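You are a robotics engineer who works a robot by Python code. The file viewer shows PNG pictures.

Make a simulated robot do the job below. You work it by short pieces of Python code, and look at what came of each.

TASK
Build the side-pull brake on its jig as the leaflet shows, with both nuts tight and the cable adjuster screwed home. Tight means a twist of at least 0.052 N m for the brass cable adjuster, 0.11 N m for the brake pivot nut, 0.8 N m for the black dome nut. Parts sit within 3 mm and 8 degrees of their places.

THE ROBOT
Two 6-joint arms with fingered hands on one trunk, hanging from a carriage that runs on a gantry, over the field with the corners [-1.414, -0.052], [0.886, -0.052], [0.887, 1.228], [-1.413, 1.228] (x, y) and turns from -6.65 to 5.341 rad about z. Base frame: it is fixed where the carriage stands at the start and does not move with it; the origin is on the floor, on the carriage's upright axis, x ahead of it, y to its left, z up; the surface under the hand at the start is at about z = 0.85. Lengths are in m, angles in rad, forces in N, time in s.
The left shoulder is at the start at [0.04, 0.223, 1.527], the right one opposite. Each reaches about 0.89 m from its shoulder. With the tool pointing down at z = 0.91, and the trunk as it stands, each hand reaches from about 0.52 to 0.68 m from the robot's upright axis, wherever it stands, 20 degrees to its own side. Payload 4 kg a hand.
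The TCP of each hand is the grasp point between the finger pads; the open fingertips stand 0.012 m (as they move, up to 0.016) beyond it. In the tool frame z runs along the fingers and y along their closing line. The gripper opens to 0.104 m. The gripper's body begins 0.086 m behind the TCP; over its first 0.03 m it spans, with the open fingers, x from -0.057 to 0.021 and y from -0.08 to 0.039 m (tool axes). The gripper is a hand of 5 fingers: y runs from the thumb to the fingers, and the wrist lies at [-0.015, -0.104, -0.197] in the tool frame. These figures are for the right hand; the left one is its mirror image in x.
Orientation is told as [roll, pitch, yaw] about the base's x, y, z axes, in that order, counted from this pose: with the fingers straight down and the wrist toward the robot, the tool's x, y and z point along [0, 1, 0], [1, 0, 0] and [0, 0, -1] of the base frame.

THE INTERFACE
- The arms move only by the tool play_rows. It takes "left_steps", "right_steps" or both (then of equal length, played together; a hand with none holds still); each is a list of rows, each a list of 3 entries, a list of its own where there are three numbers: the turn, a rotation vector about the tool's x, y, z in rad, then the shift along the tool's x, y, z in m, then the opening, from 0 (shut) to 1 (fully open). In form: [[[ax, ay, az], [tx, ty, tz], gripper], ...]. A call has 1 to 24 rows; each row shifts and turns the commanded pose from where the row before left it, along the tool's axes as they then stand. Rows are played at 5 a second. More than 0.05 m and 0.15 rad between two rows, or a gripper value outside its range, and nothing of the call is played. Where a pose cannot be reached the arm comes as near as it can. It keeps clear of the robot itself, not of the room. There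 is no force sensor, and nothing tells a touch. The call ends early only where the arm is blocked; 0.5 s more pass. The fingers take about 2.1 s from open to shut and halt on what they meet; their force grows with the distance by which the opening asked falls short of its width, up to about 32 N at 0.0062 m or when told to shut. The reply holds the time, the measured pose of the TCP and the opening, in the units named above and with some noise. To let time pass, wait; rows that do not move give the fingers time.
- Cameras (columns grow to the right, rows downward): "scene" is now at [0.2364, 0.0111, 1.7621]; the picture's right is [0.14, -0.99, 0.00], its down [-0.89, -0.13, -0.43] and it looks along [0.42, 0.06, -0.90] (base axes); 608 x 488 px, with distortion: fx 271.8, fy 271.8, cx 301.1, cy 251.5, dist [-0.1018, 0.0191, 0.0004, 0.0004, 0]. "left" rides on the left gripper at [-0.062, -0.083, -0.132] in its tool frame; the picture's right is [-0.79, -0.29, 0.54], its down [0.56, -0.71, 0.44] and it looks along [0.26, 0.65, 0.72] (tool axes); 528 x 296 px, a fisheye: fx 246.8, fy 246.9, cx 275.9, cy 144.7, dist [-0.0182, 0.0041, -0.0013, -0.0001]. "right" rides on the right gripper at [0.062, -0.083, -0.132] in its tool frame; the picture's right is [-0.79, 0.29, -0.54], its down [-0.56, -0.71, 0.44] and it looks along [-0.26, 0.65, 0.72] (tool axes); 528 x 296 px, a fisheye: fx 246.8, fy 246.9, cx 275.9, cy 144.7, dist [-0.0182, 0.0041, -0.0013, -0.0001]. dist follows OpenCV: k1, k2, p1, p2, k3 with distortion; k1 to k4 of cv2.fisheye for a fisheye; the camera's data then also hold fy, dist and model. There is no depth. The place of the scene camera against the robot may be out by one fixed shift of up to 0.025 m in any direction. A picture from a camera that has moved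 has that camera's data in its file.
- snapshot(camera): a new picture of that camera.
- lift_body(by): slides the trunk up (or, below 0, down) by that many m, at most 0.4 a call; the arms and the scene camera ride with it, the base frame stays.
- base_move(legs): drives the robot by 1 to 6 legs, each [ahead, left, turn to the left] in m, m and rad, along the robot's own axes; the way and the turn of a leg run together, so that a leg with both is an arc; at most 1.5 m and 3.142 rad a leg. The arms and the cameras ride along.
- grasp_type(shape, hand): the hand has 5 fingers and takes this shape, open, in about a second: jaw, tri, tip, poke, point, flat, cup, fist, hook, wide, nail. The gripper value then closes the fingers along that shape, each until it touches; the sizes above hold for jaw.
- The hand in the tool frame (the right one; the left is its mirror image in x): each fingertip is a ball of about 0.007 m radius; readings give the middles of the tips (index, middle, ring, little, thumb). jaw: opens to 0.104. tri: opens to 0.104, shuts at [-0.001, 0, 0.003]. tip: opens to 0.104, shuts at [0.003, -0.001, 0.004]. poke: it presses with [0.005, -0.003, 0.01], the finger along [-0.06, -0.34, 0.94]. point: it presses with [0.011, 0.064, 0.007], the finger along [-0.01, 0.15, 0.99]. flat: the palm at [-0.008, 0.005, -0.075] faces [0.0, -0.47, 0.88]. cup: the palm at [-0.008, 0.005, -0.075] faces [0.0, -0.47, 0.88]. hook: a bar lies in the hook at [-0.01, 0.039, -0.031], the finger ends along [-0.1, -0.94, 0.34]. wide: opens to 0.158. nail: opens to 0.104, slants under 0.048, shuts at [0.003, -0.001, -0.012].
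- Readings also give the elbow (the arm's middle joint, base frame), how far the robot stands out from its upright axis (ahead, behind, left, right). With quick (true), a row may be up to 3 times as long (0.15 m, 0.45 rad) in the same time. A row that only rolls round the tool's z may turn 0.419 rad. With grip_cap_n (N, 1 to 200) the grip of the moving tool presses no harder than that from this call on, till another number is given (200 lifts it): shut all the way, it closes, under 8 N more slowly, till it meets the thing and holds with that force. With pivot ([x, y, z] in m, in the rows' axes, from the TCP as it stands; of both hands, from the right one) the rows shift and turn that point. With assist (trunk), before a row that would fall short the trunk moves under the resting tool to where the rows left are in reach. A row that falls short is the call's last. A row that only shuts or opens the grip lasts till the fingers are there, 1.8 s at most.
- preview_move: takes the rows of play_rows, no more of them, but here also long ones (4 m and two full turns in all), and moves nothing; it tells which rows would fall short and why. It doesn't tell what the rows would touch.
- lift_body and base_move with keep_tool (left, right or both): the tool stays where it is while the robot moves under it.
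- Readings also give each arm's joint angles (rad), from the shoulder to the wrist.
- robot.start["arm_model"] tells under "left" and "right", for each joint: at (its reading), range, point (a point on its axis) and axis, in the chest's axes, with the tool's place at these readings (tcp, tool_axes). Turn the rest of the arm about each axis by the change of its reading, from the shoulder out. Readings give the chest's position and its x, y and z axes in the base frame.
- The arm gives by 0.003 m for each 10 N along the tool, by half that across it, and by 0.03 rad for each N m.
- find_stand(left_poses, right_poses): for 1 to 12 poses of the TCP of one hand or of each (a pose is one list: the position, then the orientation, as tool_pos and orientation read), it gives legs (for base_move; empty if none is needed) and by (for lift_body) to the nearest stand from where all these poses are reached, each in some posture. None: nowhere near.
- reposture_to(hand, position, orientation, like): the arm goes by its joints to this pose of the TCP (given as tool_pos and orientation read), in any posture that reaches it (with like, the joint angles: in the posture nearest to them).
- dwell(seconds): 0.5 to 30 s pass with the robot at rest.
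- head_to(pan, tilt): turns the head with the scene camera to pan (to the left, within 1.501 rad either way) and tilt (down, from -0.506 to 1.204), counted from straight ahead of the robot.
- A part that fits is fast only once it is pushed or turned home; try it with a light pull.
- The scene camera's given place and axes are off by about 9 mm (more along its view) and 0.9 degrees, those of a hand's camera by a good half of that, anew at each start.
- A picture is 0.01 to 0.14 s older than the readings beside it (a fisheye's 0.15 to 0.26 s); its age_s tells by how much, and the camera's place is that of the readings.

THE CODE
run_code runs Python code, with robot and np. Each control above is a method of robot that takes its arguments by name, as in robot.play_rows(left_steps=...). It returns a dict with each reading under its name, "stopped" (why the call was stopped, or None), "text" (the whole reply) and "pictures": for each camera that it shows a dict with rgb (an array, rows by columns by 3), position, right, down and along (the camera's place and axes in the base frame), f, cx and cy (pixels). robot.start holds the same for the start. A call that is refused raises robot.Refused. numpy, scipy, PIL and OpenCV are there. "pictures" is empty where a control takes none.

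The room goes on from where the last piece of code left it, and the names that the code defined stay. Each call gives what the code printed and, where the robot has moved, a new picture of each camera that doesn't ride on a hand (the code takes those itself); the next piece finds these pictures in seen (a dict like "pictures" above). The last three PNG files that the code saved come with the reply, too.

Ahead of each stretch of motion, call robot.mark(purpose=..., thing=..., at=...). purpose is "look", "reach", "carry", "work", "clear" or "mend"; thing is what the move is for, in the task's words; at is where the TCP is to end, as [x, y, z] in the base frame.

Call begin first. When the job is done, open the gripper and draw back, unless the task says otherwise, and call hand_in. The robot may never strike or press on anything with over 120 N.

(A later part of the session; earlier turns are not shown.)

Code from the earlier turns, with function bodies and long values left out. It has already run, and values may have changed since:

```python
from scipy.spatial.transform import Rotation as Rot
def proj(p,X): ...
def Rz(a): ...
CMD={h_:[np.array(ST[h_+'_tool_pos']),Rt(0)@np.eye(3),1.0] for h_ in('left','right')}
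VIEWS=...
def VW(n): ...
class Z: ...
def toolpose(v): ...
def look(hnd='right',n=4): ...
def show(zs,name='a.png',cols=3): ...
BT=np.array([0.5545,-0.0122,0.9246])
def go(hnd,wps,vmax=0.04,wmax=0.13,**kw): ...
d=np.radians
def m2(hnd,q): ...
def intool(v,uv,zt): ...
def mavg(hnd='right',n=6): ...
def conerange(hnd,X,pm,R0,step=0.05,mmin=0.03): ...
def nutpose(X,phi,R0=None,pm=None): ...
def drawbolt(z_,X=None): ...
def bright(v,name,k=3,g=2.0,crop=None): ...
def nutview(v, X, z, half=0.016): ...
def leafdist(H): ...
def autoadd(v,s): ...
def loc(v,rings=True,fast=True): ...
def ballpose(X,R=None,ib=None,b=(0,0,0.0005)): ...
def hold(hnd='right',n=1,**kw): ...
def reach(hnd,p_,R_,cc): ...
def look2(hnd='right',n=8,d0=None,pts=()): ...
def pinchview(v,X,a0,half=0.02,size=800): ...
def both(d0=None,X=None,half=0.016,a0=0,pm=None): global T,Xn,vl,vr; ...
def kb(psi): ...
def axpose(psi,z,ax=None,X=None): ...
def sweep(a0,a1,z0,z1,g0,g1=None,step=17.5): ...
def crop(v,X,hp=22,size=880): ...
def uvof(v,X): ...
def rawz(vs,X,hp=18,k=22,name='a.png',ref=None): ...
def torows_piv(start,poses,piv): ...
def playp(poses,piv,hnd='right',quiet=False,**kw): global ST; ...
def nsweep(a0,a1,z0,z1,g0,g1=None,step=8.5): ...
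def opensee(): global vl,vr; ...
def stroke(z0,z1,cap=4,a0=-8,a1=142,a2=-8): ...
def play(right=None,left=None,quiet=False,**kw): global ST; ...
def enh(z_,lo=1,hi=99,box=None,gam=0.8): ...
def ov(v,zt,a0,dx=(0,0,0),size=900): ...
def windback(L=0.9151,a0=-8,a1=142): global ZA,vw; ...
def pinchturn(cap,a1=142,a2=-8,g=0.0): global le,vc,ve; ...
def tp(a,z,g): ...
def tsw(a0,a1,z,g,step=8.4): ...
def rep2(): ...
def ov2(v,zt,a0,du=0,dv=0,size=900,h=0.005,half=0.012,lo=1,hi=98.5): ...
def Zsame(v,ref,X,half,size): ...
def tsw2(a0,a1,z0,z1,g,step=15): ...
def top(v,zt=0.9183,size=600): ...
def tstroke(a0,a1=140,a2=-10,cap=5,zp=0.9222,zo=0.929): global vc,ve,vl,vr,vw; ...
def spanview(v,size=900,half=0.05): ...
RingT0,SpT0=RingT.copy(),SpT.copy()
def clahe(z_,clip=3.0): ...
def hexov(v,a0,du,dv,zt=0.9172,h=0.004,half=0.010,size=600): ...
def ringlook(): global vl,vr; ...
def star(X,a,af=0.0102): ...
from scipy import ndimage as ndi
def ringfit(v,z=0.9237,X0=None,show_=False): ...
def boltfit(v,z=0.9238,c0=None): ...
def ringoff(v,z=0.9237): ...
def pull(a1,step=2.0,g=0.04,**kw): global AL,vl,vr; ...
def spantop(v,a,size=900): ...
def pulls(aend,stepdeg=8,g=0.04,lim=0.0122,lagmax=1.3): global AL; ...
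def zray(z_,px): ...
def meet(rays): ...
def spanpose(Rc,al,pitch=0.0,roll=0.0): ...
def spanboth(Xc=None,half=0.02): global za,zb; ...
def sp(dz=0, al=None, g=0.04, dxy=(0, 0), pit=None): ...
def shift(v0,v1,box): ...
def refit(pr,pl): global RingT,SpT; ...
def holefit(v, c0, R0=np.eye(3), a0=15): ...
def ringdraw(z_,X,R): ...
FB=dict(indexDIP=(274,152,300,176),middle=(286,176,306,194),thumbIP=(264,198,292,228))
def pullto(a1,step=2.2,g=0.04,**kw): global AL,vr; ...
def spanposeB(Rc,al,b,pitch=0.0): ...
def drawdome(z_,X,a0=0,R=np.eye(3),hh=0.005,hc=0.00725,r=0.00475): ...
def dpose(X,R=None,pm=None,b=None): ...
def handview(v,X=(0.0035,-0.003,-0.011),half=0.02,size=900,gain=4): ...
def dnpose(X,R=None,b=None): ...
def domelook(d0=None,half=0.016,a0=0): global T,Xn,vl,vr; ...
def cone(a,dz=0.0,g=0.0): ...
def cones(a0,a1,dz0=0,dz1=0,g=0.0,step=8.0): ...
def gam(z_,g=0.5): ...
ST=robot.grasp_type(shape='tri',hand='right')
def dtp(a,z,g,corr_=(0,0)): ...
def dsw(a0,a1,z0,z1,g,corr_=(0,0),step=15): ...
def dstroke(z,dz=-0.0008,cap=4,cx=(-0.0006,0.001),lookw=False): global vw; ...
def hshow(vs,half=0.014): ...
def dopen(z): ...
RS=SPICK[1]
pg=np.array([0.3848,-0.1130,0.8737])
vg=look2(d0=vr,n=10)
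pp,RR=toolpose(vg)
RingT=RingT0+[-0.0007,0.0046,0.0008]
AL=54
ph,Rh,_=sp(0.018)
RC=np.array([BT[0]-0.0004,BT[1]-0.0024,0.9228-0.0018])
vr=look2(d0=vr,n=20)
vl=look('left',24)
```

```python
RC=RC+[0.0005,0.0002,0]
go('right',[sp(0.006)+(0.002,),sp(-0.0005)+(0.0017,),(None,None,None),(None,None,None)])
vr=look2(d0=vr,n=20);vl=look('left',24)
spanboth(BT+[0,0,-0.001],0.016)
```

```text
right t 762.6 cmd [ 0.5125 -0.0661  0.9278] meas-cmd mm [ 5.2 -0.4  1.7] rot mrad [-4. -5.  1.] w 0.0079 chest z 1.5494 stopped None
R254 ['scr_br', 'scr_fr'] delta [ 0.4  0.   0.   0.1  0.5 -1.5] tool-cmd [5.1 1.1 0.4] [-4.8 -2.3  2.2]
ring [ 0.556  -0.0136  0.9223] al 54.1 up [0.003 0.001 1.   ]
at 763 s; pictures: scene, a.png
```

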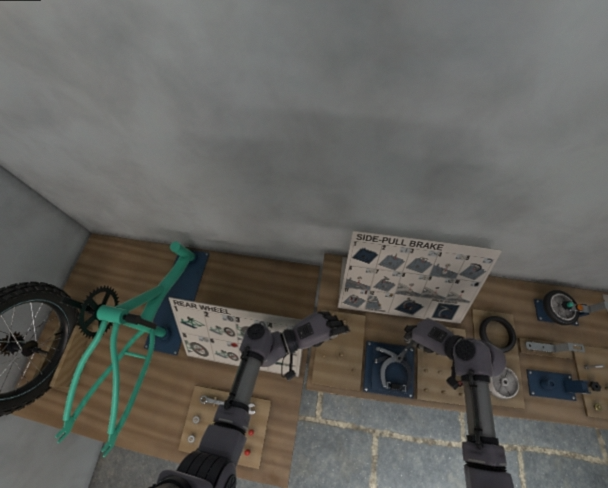

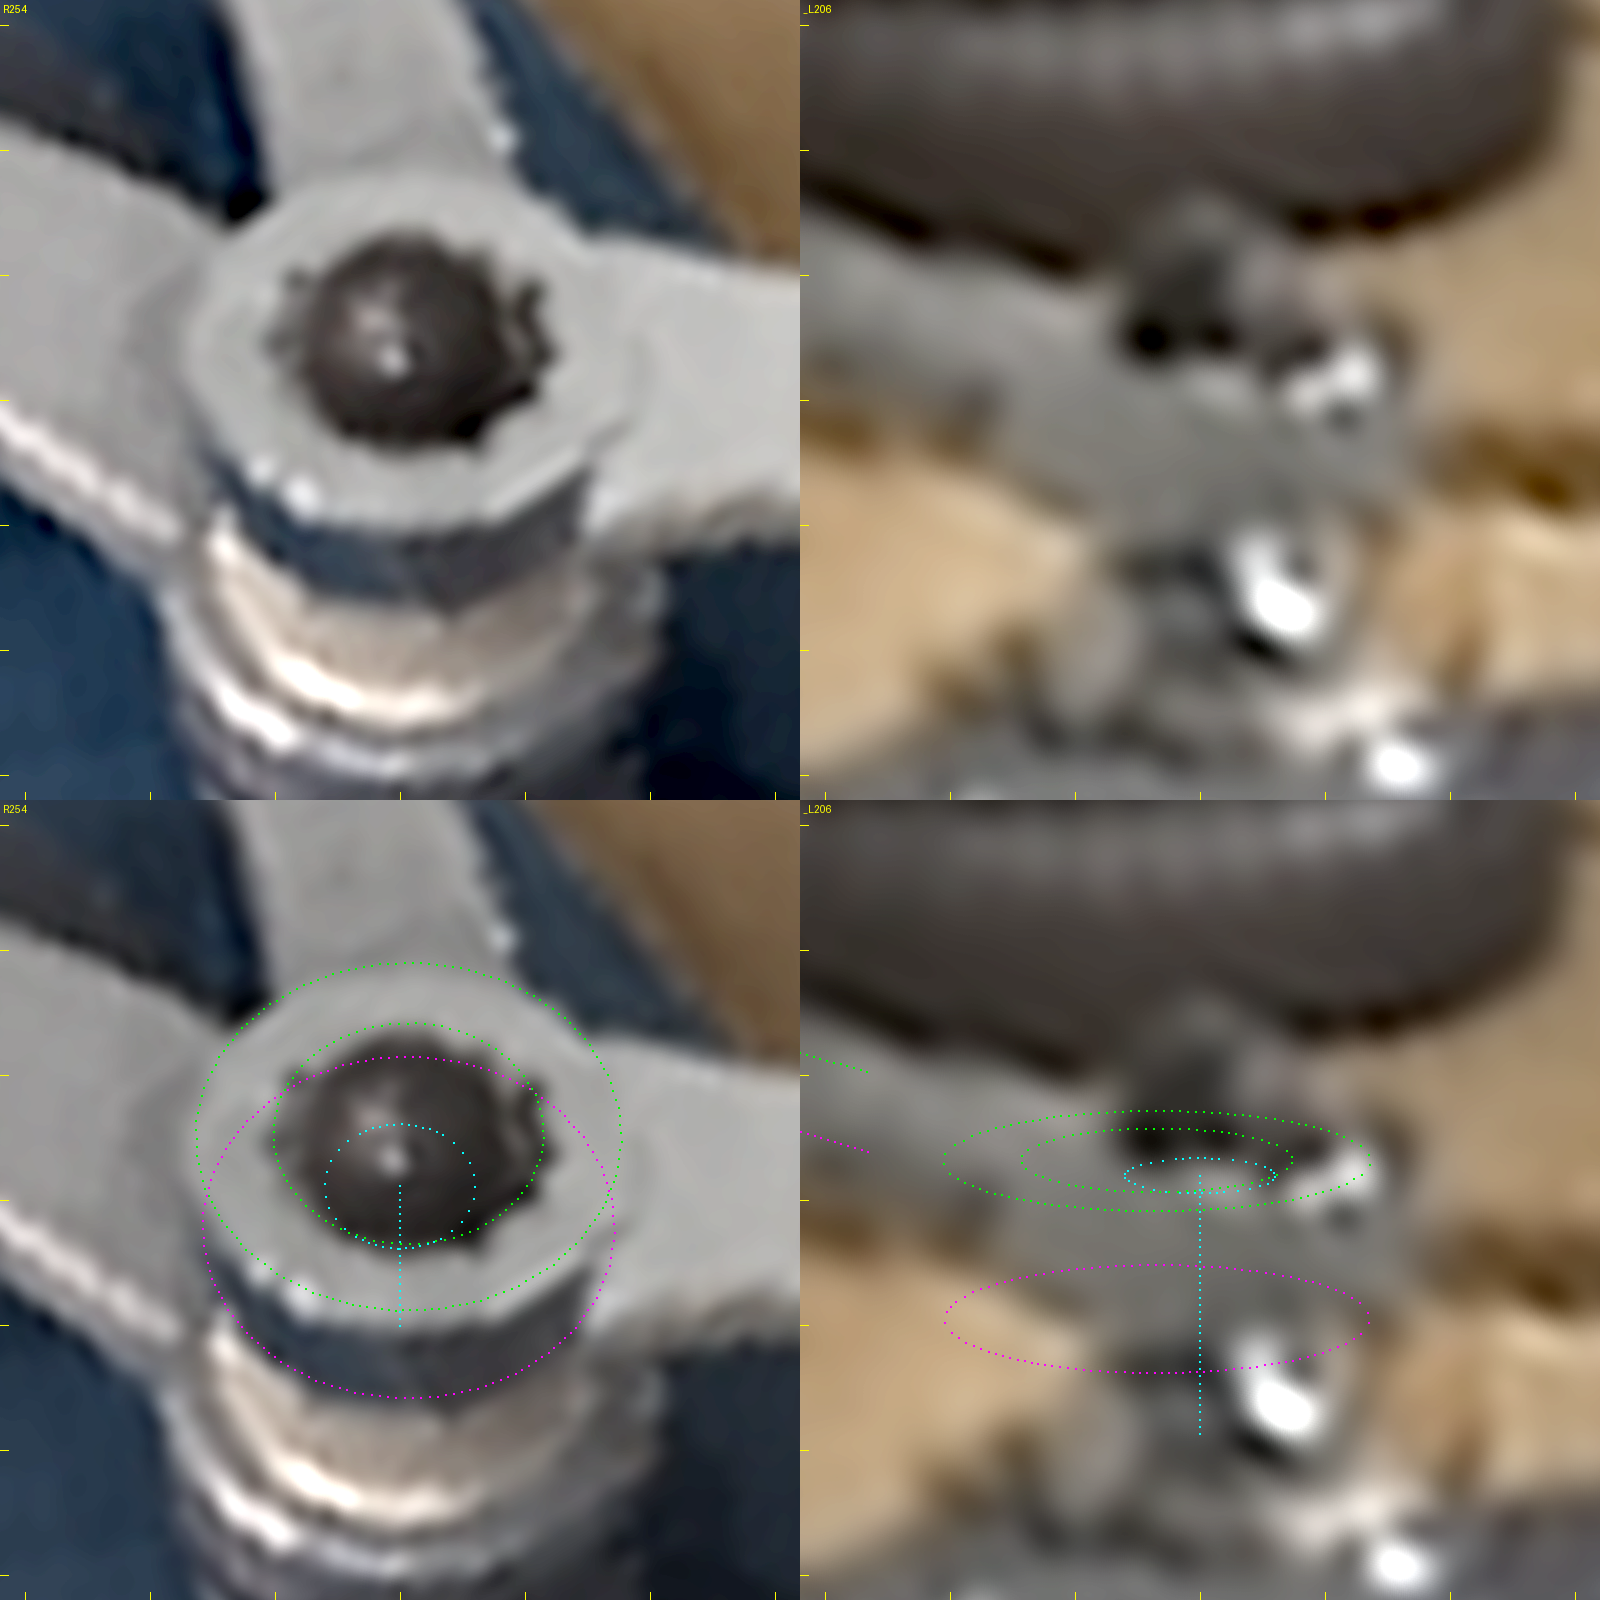

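```python
pp,RR=toolpose(vr);dlt=np.array([-0.001,0.0009,0]);pold=sp(-0.0005)[0]
RingT=RingT+RR.T@dlt;RC=RC+(pold-sp(0)[0]);print('check',sp(0)[0]-CMD['right'][0],RC)
PH=[]
def dpull(a1,step=1.5,g=0.04,**kw):
    global AL,vr
    n=int(np.ceil(abs(a1-AL)/step));poses=[sp(0,AL+(a1-AL)*(i+1)/n,g) for i in range(n)]
    if n:play(right=poses+[poses[-1]],quiet=True,**kw)
    AL=a1;vr=look2(d0=vr,n=10);pp,RR=toolpose(vr);t=np.array([-np.sin(d(AL)),np.cos(d(AL))]);u=np.array([np.cos(d(AL)),np.sin(d(AL))]);T_=np.array(ST['right_fingertips'])
    e=(pp-CMD['right'][0])*1000;b=(spanposeB(RC,d(AL),[0,0,0])[0]-CMD['right'][0])*1000;rz=Rot.from_matrix(RR@CMD['right'][1].T).as_rotvec()[2]*1000
    ang=np.degrees(np.arctan2(*(BT-pp)[1::-1]))
    print('   al %.1f lag %.2f (raw %.2f) radial %.2f z %.1f yaw %.1f hand angle %.2f'%(AL,-(e-b)[:2]@t,-e[:2]@t,(e-b)[:2]@u,e[2],rz,ang),'tips y',(T_[[0,1,4],1]*1000).round(1),'w',ST['right_width']);PH.append((AL,vr))
def dshow(vs):
    show([gam(Z(v,BT+[0,0,-0.002],0.016,'top',490),0.8) for v in vs],cols=4)
dpull(54)
dpull(50,grip_cap_n=15);dpull(46);dpull(42)
dshow([v for a,v in PH[-4:]])
```

```text
check [0. 0. 0.] [ 0.5536 -0.0135  0.9205]
R255 ['scr_br', 'scr_fr'] delta [ 0.4  0.  -0.2  0.1  0.4 -1.7] tool-cmd [5.1 1.  0.2] [-4.8 -2.3  2. ]
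   al 54.0 lag 0.84 (raw 3.56) radial 1.44 z 0.2 yaw 2.0 hand angle 55.10 tips y [ 9.7  9.9 -9.8] w 0.0079
R256 ['scr_br', 'scr_fr'] delta [-0.7  0.1  0.5 -0.2 -1.6 -1.8] tool-cmd [5.4 0.9 0.1] [-2.6 -2.4  1.9]
   al 50.0 lag 0.87 (raw 3.55) radial 1.56 z 0.1 yaw 1.9 hand angle 51.22 tips y [  9.7   9.  -10.3] w 0.0074
R257 ['scr_br', 'scr_fr'] delta [-0.6 -0.2  2.8  0.6 -1.2 -1.4] tool-cmd [ 5.7 -0.4 -0.7] [-2.6 -4.7  8.9]
   al 46.0 lag 1.80 (raw 4.42) radial 0.77 z -0.7 yaw 8.9 hand angle 48.12 tips y [  9.7   9.6 -10.3] w 0.0074
R258 ['scr_br', 'scr_fr'] delta [-0.9  0.   4.8  0.  -1.6 -0.5] tool-cmd [ 6.3 -0.5 -0.7] [-5.3 -4.8  8.6]
   al 42.0 lag 2.06 (raw 4.60) radial 1.24 z -0.7 yaw 8.6 hand angle 44.46 tips y [  9.7   9.6 -10.3] w 0.0074
at 765 s; pictures: scene, a.png
```

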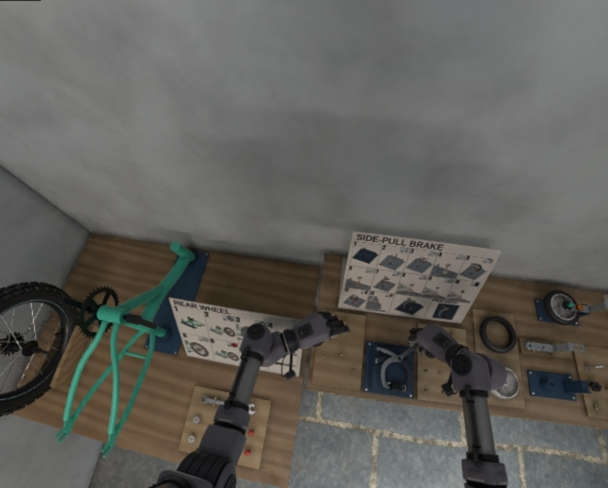

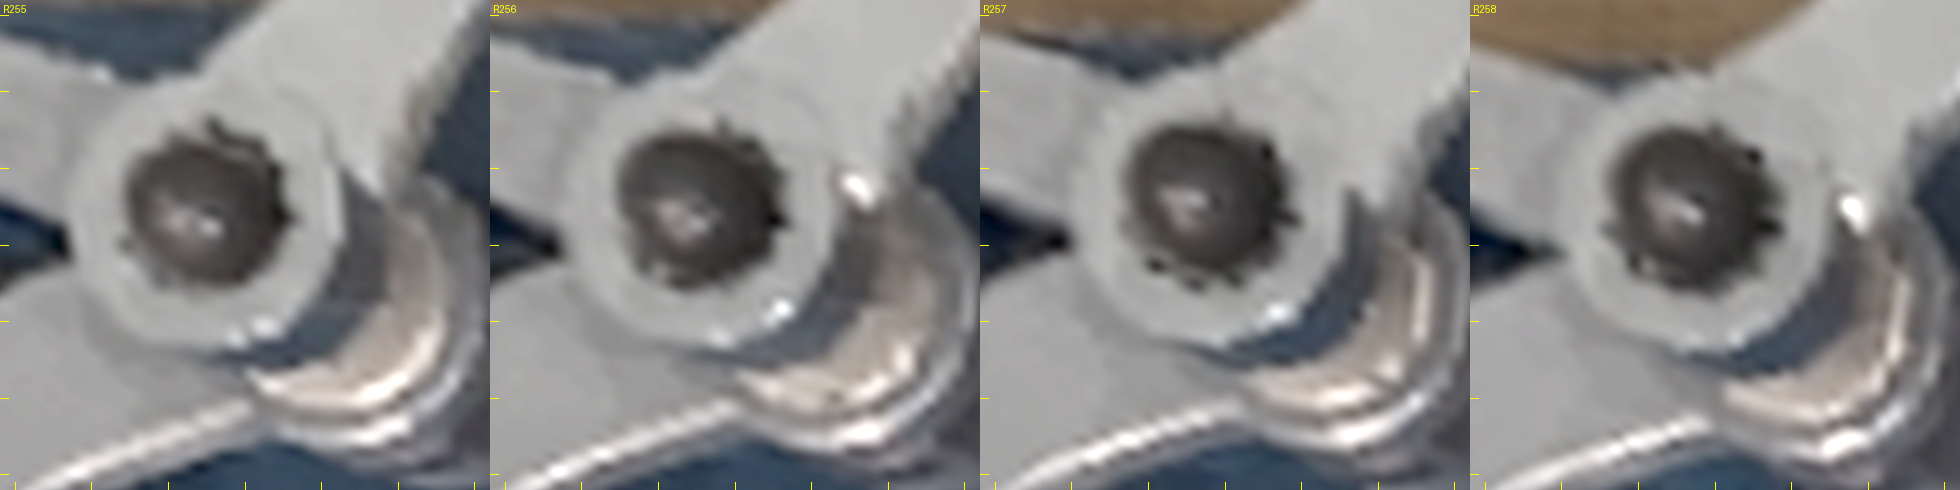

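```python
def dpull(a1,step=1.5,g=0.04,**kw):
    global AL,vr
    n=int(np.ceil(abs(a1-AL)/step));poses=[sp(0,AL+(a1-AL)*(i+1)/n,g) for i in range(n)]
    if n:play(right=poses+[poses[-1]],quiet=True,**kw)
    AL=a1;vr=look2(n=10);pp,RR=toolpose(vr);t=np.array([-np.sin(d(AL)),np.cos(d(AL))]);u=np.array([np.cos(d(AL)),np.sin(d(AL))]);T_=np.array(ST['right_fingertips'])
    e=(pp-CMD['right'][0])*1000;b=(spanposeB(RC,d(AL),[0,0,0])[0]-CMD['right'][0])*1000;rz=Rot.from_matrix(RR@CMD['right'][1].T).as_rotvec()[2]*1000
    m,mr=mavg(n=1);lag=-(e-b)[:2]@t
    print('   al %.1f lag %.2f (read %.2f) radial %.2f z %.1f yaw %.1f (read %.1f)'%(AL,lag,-(m-b)[:2]@t,(e-b)[:2]@u,e[2],rz,mr[2]),'tips y',(T_[[0,1,4],1]*1000).round(1),'z',(T_[[0,1,4],2]*1000).round(1),'w',ST['right_width']);PH.append((AL,vr))
    return (lag-(m-b)[:2]@t)/2,T_[[0,1],1].mean()*1000
for a_ in (38,34,30,26):
    lag,ty=dpull(a_)
    if lag>2.8 or ty>11:break
dshow([v for a,v in PH[-4:]])
```

```text
R259 ['scr_br', 'scr_fr'] delta [-0.7  0.3  2.1 -0.7 -1.5 -0.1] tool-cmd [ 6.6 -1.2  0.2] [-6.9 -1.7  6.6]
   al 38.0 lag 2.56 (read 1.63) radial 1.00 z 0.2 yaw 6.6 (read 4.4) tips y [ 9.7  9.6 -9.9] z [3.  2.7 1.8] w 0.0073
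R260 ['scr_br'] delta [ 0.  -0.3  0.1  0.6 -0.  -0. ] tool-cmd [ 7.2 -0.8  1.5] [-9.6 -0.2  2.3]
   al 34.0 lag 2.34 (read 2.00) radial 2.03 z 1.5 yaw 2.3 (read 2.1) tips y [ 9.7  9.6 -9.4] z [3.  2.7 1.4] w 0.0073
R261 ['scr_br'] delta [-0.3 -0.6  0.4  1.4 -0.6  0.2] tool-cmd [ 7.5 -1.4  1.9] [-6.9 -3.4  8.1]
   al 30.0 lag 2.74 (read 1.47) radial 2.14 z 1.9 yaw 8.1 (read 7.8) tips y [10.2  9.6 -9.4] z [3.3 2.7 1.4] w 0.0074
R262 ['scr_br'] delta [-0.1 -0.4  0.3  0.9 -0.2  0. ] tool-cmd [ 7.8 -1.9  2.1] [-10.   -3.8   8.4]
   al 26.0 lag 3.04 (read 2.44) radial 2.33 z 2.1 yaw 8.4 (read 8.2) tips y [10.2 11.6 -9.4] z [3.3 4.  1.4] w 0.0074
at 769 s; pictures: scene, a.png
```

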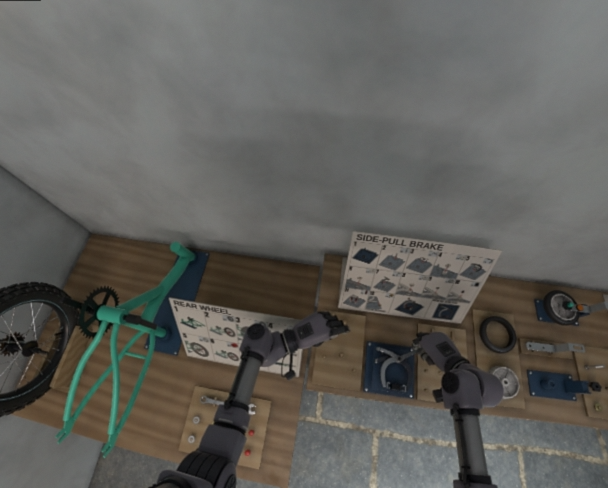

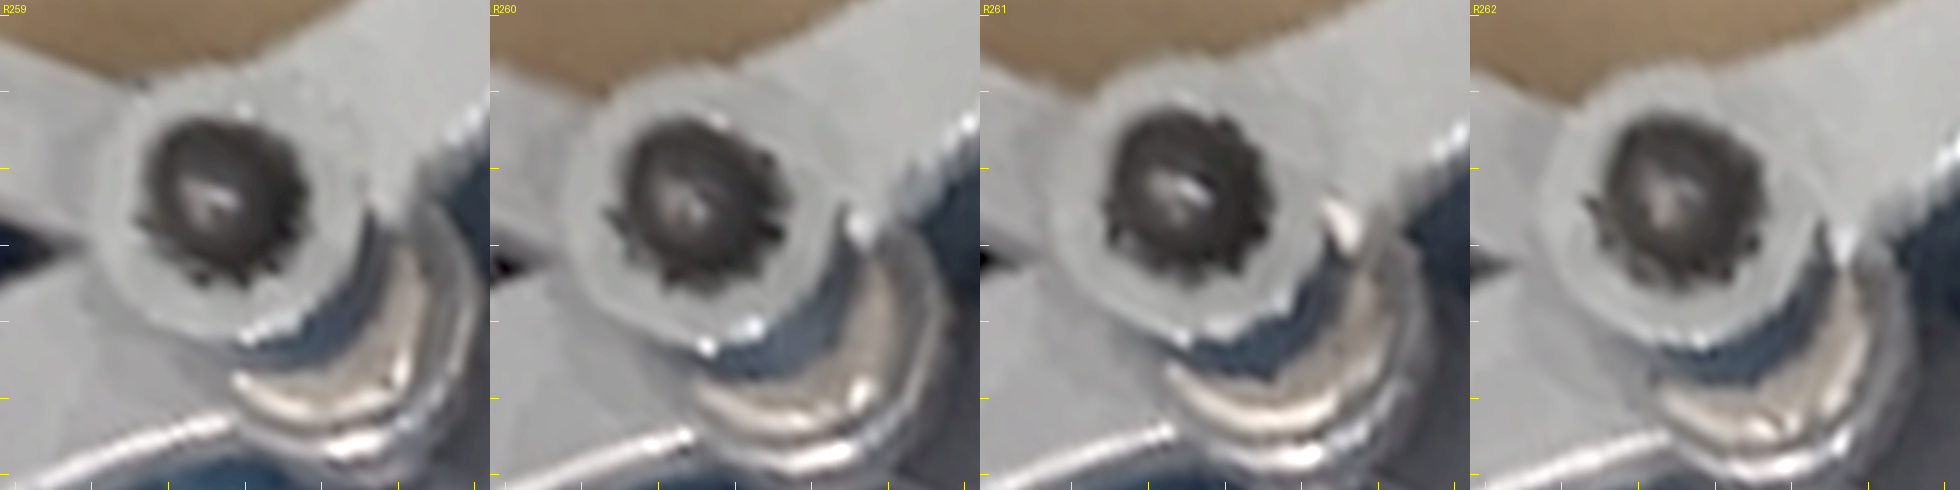

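```python
vl=look('left',24)
zs=[Z(v,[0.56,0.01,0.909],0.07,'top',980) for v in ('R255',vr)]+[gam(Zsame(v,'L140',BT+[0,0.012,-0.008],0.055,980),0.8) for v in ('L206',vl)]
show(zs,cols=2)
```

```text
at 769 s; pictures: a.png
```

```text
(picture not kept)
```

```python
first=True
for a_ in (22,18,14,10):
    lag,ty=dpull(a_,**({'grip_cap_n':24} if first else {}));first=False
    if lag>4.2 or ty>12.5:break
dshow([v for a,v in PH[-4:]])
show([handview(PH[0][1],X=(0.03,0,0.004),half=0.05,size=950,gain=2),handview(vr,X=(0.03,0,0.004),half=0.05,size=950,gain=2)],'b.png',cols=2)
```

```text
R263 ['scr_br'] delta [-0.2 -0.6  0.4  1.4 -0.5  0.1] tool-cmd [ 8.6 -3.2  1.9] [-12.3  -0.4   6.3]
   al 22.0 lag 4.23 (read 3.20) radial 2.90 z 1.9 yaw 6.3 (read 5.9) tips y [10.2 11.6 -9.4] z [3.3 4.  1.4] w 0.0064
R264 ['scr_br'] delta [-0.1 -0.4  0.3  0.9 -0.3  0. ] tool-cmd [ 7.7 -2.7  2.1] [-7.2 -4.9  7.6]
   al 18.0 lag 3.13 (read 2.53) radial 2.57 z 2.1 yaw 7.6 (read 7.4) tips y [10.2 11.6 -8.4] z [3.3 4.  2.3] w 0.0063
R265 ['scr_br', 'scr_fl'] delta [-0.5  0.   0.3  0.2 -1.1 -0.4] tool-cmd [ 7.3 -3.4  1.1] [-11.2  -1.9   5.7]
   al 14.0 lag 3.33 (read 2.13) radial 2.40 z 1.1 yaw 5.7 (read 5.4) tips y [10.2 11.6 -8.4] z [3.3 4.  2.3] w 0.0063
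R266 ['scr_br', 'scr_fl'] delta [-0.3 -0.1  0.5  0.6 -1.1 -1.6] tool-cmd [ 6.4 -3.3  1.2] [-10.1   1.1   5.5]
   al 10.0 lag 2.76 (read 1.52) radial 1.90 z 1.2 yaw 5.5 (read 4.9) tips y [10.2 11.6 -8.4] z [3.3 4.  2.3] w 0.0063
at 774 s; pictures: scene, a.png, b.png
```

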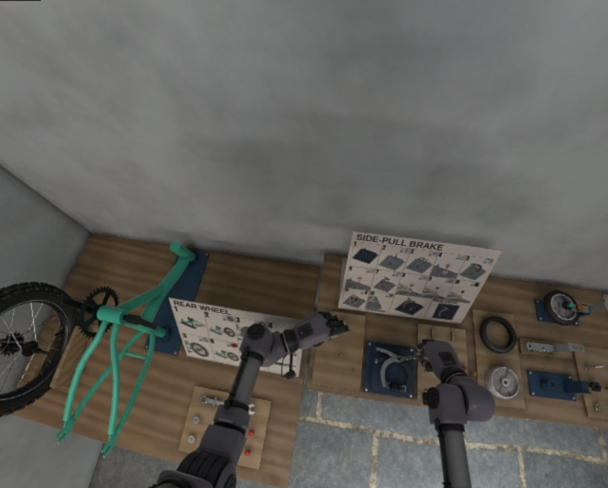

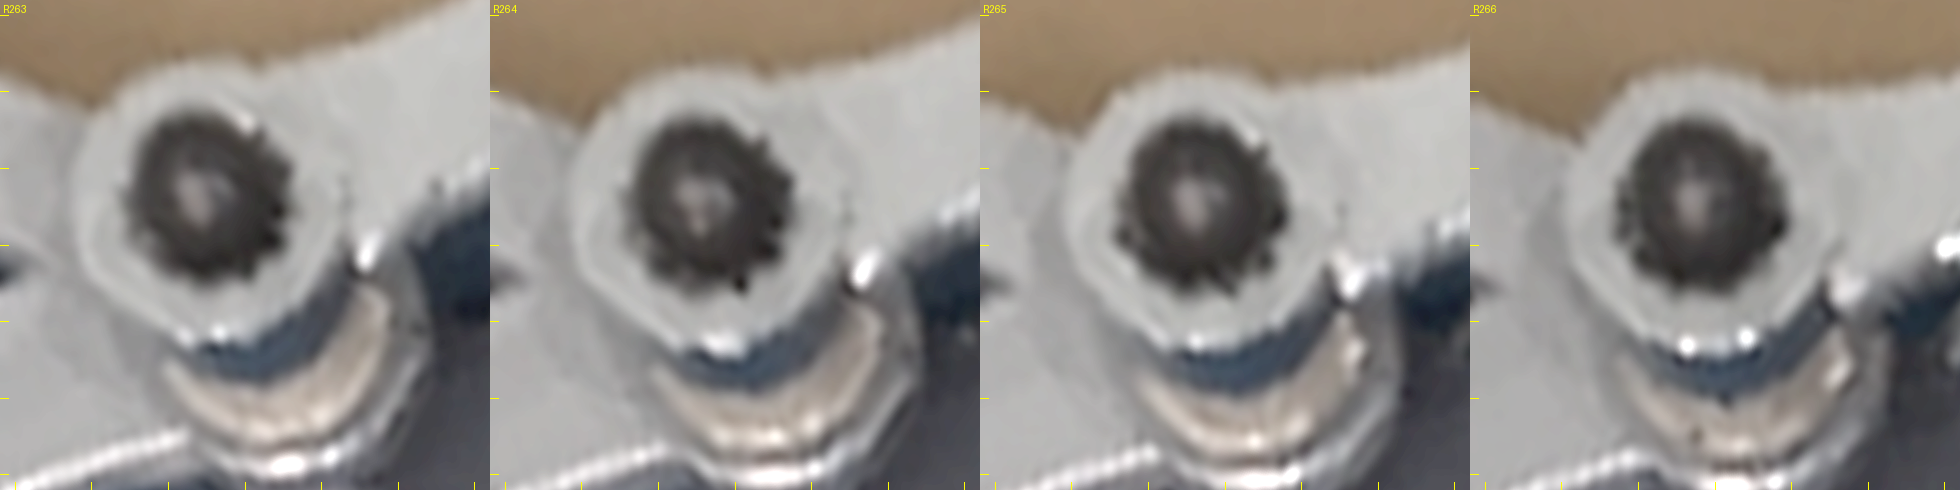

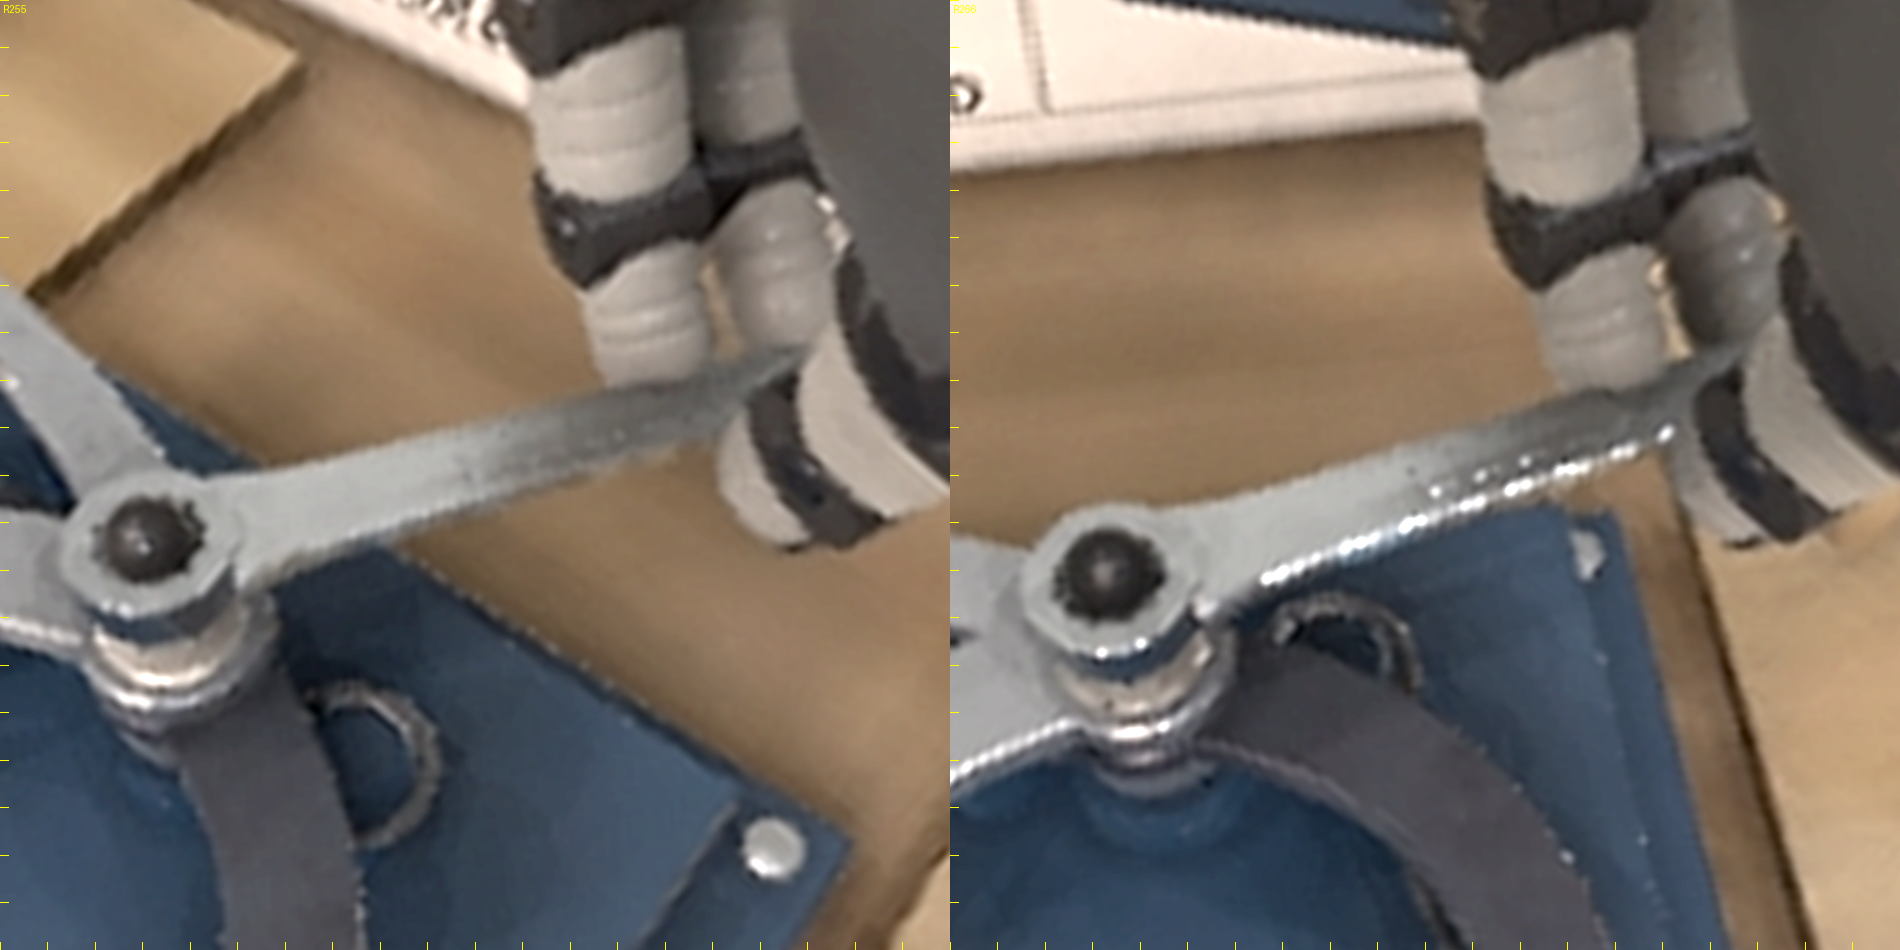

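```python
for a_ in (4,-2,-8,-14,-20):
    lag,ty=dpull(a_,step=2)
    if lag>4.2 or ty>12.5:break
dshow([v for a,v in PH[-4:]])
show([handview(PH[0][1],X=(0.03,0,0.004),half=0.05,size=950,gain=2),handview(vr,X=(0.03,0,0.004),half=0.05,size=950,gain=2)],'b.png',cols=2)
```

```text
R267 ['scr_bl', 'scr_fl'] delta [ 0.5  0.3 -2.8 -0.  -1.9 -1.2] tool-cmd [ 3.8 -1.   1.5] [-7.3  0.8  1.7]
   al 4.0 lag -0.21 (read -1.95) radial -0.18 z 1.5 yaw 1.7 (read 4.5) tips y [ 9.7  9.8 -9.6] z [3.3 3.2 3.1] w 0.0062
R268 ['scr_fl'] delta [-0.   1.1  0.  -2.2 -0.  -0.8] tool-cmd [ 5.1 -1.5  0.6] [-7.8 -2.8  2.3]
   al -2.0 lag 0.07 (read -0.03) radial 1.32 z 0.6 yaw 2.3 (read 2.2) tips y [ 9.7  9.8 -9.6] z [3.3 3.2 3.1] w 0.0065
R269 ['scr_bl', 'scr_fl'] delta [-0.6  1.  -1.5 -1.9 -2.1 -0.5] tool-cmd [ 5.  -2.3  0.9] [-7.8 -2.1  4. ]
   al -8.0 lag 0.42 (read -1.94) radial 1.36 z 0.9 yaw 4.0 (read 5.5) tips y [ 9.7  9.8 -9.6] z [3.3 3.2 3.1] w 0.0065
R270 ['scr_bl', 'scr_fl'] delta [-0.5  0.5 -0.  -1.1 -0.7  0.1] tool-cmd [ 4.9 -2.6  0.5] [-7.7 -3.6  4.8]
   al -14.0 lag 0.34 (read -0.66) radial 1.65 z 0.5 yaw 4.8 (read 4.8) tips y [ 9.7  9.8 -9.6] z [3.3 3.2 3.1] w 0.0064
R271 ['scr_bl', 'scr_fl'] delta [-1.   0.6  2.4 -1.2 -0.8 -0.3] tool-cmd [ 3.7 -1.3  0.8] [-6.9 -2.1  8.3]
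   al -20.0 lag -0.99 (read -2.46) radial 0.60 z 0.8 yaw 8.3 (read 5.9) tips y [ 9.7  9.8 -9.6] z [3.3 3.2 3.1] w 0.0064
at 780 s; pictures: scene, a.png, b.png
```

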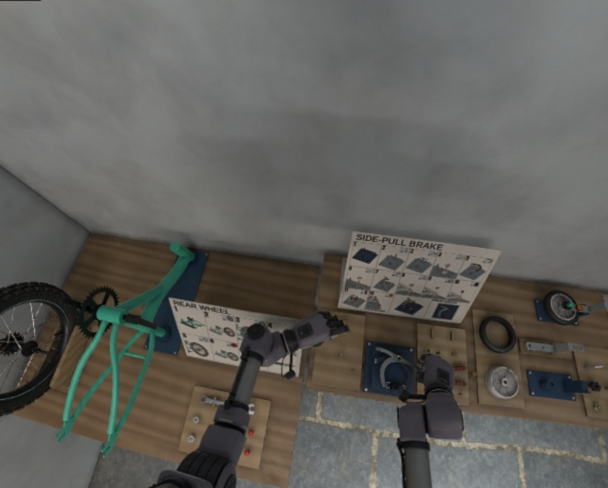

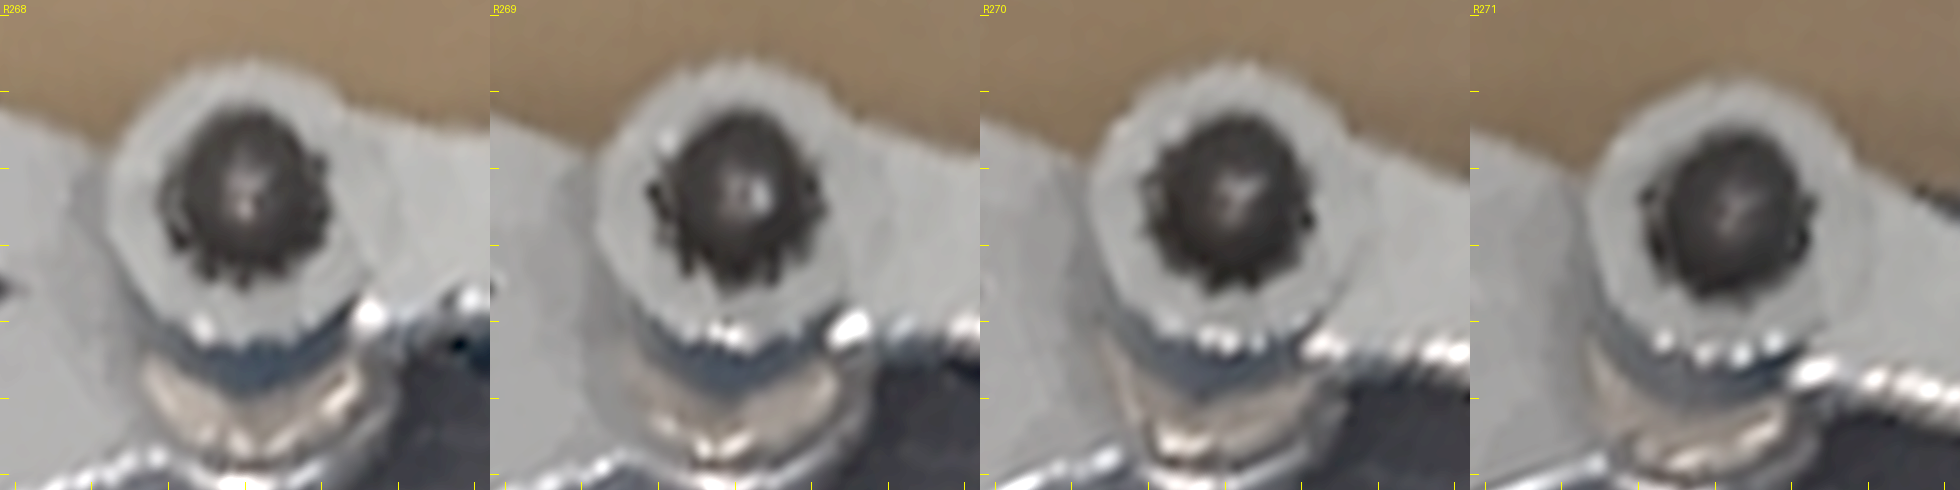

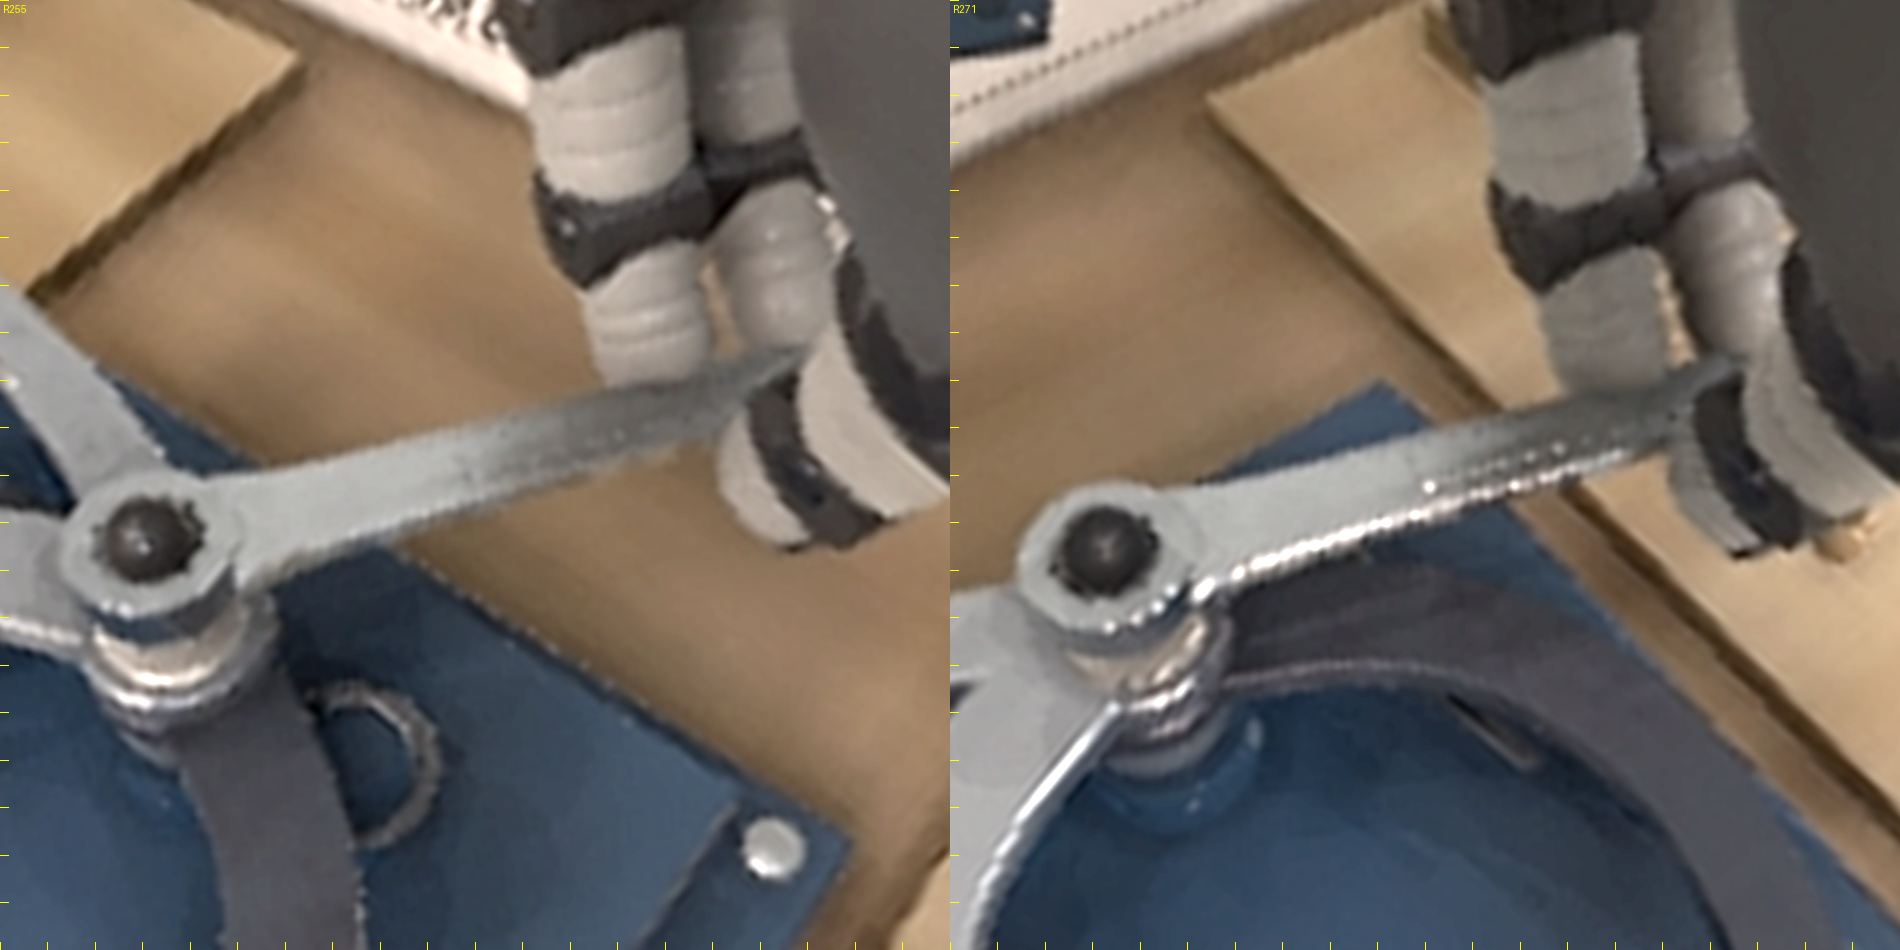

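```python
print(FB)
v0=PH[0][1]
pp,RR=toolpose(v0);uvr=proj(VW(v0),[BT[0],BT[1],0.927]);print(uvr)
for a_,v in PH:
    out=[]
    for k,b in FB.items():
        s_=shift(v0,v,b);out.append((k,None if s_ is None else s_[0].tolist()))
    # dome centroid
    g_=VIEWS[v][1]['rgb'].astype(float).mean(2);u0,w0=[int(round(x)) for x in uvr];sub=g_[w0-16:w0+17,u0-16:u0+17];m_=np.clip((np.percentile(sub,75)*0.55-sub),0,None)
    lab,n_=ndi.label(m_>0);k_=lab[16,16] or np.bincount(lab[10:23,10:23].ravel())[1:].argmax()+1;mm_=ndi.binary_fill_holes(lab==k_);cy_,cx2=ndi.center_of_mass(mm_)
    uv=np.array([u0-16+cx2,w0-16+cy_]);X_=intool(v,uv,0.002)
    print(a_,v,out,'dome in tool',(X_*1000).round(2))
zs=[]
for a_,v in PH[:16]:
    z_=gam(Z(v,[BT[0],BT[1],0.9255],0.009,'top',490,gain=3),0.6);z_.d.text((3,15),str(a_),fill=(255,255,0));zs.append(z_)
show(zs,cols=4)
```

```text
{'indexDIP': (274, 152, 300, 176), 'middle': (286, 176, 306, 194), 'thumbIP': (264, 198, 292, 228)}
[197.5349 139.2418]
54 R255 [('indexDIP', [-0.0, -0.0]), ('middle', [-0.0, 0.0]), ('thumbIP', [-0.0, -0.0])] dome in tool [63.8   2.74  2.  ]
50 R256 [('indexDIP', [-0.11999999731779099, 0.8299999833106995]), ('middle', [0.3499999940395355, 0.1599999964237213]), ('thumbIP', [0.6399999856948853, 0.3400000035762787])] dome in tool [63.7   2.49  2.  ]
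46 R257 [('indexDIP', [-0.17000000178813934, 0.8100000023841858]), ('middle', [0.28999999165534973, 0.07000000029802322]), ('thumbIP', [0.6499999761581421, 0.3499999940395355])] dome in tool [63.74  1.72  2.  ]
42 R258 [('indexDIP', [-0.17000000178813934, 0.8399999737739563]), ('middle', [0.44999998807907104, 0.019999999552965164]), ('thumbIP', [0.5799999833106995, 0.25999999046325684])] dome in tool [64.01  1.41  2.  ]
38 R259 [('indexDIP', [-0.11999999731779099, 0.8100000023841858]), ('middle', [0.6499999761581421, -0.10999999940395355]), ('thumbIP', [0.25999999046325684, -0.20999999344348907])] dome in tool [64.02  0.64  2.  ]
34 R260 [('indexDIP', [-0.10000000149011612, 0.7300000190734863]), ('middle', [0.6200000047683716, -0.14000000059604645]), ('thumbIP', [0.25, -0.25999999046325684])] dome in tool [64.16  0.13  2.  ]
30 R261 [('indexDIP', [-0.07999999821186066, 0.75]), ('middle', [0.9399999976158142, -0.10000000149011612]), ('thumbIP', [0.3199999928474426, -0.25999999046325684])] dome in tool [64.04  0.01  2.  ]
26 R262 [('indexDIP', [-0.07000000029802322, 0.8100000023841858]), ('middle', [1.2400000095367432, -0.3199999928474426]), ('thumbIP', [0.49000000953674316, -0.5799999833106995])] dome in tool [64.22 -0.95  2.  ]
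22 R263 [('indexDIP', [0.07000000029802322, 0.8500000238418579]), ('middle', [1.9900000095367432, -0.8600000143051147]), ('thumbIP', [0.6100000143051147, -1.6100000143051147])] dome in tool [63.87 -1.85  2.  ]
18 R264 [('indexDIP', [0.11999999731779099, 0.9900000095367432]), ('middle', [2.569999933242798, -0.8600000143051147]), ('thumbIP', [0.4699999988079071, -1.340000033378601])] dome in tool [63.77 -1.87  2.  ]
14 R265 [('indexDIP', [0.20999999344348907, 1.1299999952316284]), ('middle', [3.9700000286102295, -3.640000104904175]), ('thumbIP', [0.47999998927116394, -1.3899999856948853])] dome in tool [64.01 -1.71  2.  ]
10 R266 [('indexDIP', [0.12999999523162842, 1.3200000524520874]), ('middle', [3.380000114440918, -0.8500000238418579]), ('thumbIP', [0.4000000059604645, -1.340000033378601])] dome in tool [64.12 -1.46  2.  ]
4 R267 [('indexDIP', [0.27000001072883606, 1.600000023841858]), ('middle', [3.240000009536743, 0.28999999165534973]), ('thumbIP', [-0.10000000149011612, -1.25])] dome in tool [64.12  1.08  2.  ]
-2 R268 [('indexDIP', [0.11999999731779099, 1.659999966621399]), ('middle', [3.299999952316284, 0.30000001192092896]), ('thumbIP', [0.30000001192092896, -0.9399999976158142])] dome in tool [63.74  1.07  2.  ]
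-8 R269 [('indexDIP', [0.46000000834465027, 1.6699999570846558]), ('middle', [3.140000104904175, 0.05000000074505806]), ('thumbIP', [0.5, -0.9599999785423279])] dome in tool [63.79  0.39  2.  ]
-14 R270 [('indexDIP', [0.6100000143051147, 1.8799999952316284]), ('middle', [3.109999895095825, 0.18000000715255737]), ('thumbIP', [0.699999988079071, -1.2300000190734863])] dome in tool [63.48  0.37  2.  ]
-20 R271 [('indexDIP', [0.6100000143051147, 2.059999942779541]), ('middle', [2.4600000381469727, 0.14000000059604645]), ('thumbIP', [0.1899999976158142, -2.5])] dome in tool [63.8   0.92  2.  ]
at 780 s; pictures: a.png
```

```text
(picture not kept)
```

```python
vl0=look('left',24)
go('right',[sp(0.004)+(0.002,),sp(0.016)+(0.004,)],quiet=True,grip_cap_n=12)
poses=[sp(0.016+0.002*np.sin(np.pi*i/9),AL+(42-AL)*i/9) for i in range(1,10)];AL=42
play(right=poses+[poses[-1]]*2)
vr=look2(n=24);vl=look('left',24)
spanboth(BT+[0,0,0.006],0.02)
zs=[gam(Zsame(v,'L140',BT+[0,0.001,-0.004],0.014,650),0.7) for v in ('L203','L205',vl)]+[gam(Z(v,[BT[0],BT[1],0.92],0.013,'side',650,gain=2.2),0.75) for v in ('R252','R248',vr)]
show(zs,'b.png',cols=3)
```

```text
right t 783.3 cmd [ 0.502  -0.0571  0.9439] meas-cmd mm [ 6.4 -1.9  1.1] rot mrad [-11.  -0.   5.] w 0.0044 chest z 1.548 stopped None
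R272 ['scr_br', 'scr_fr'] delta [-0.5 -0.5  0.3  1.  -0.9  0.1] tool-cmd [ 6.6 -1.8  0.7] [-10.9  -0.7   5. ]
ring [ 0.5559 -0.0153  0.9383] al 42.3 up [0.004 0.007 1.   ]
at 783 s; pictures: scene, a.png, b.png
```

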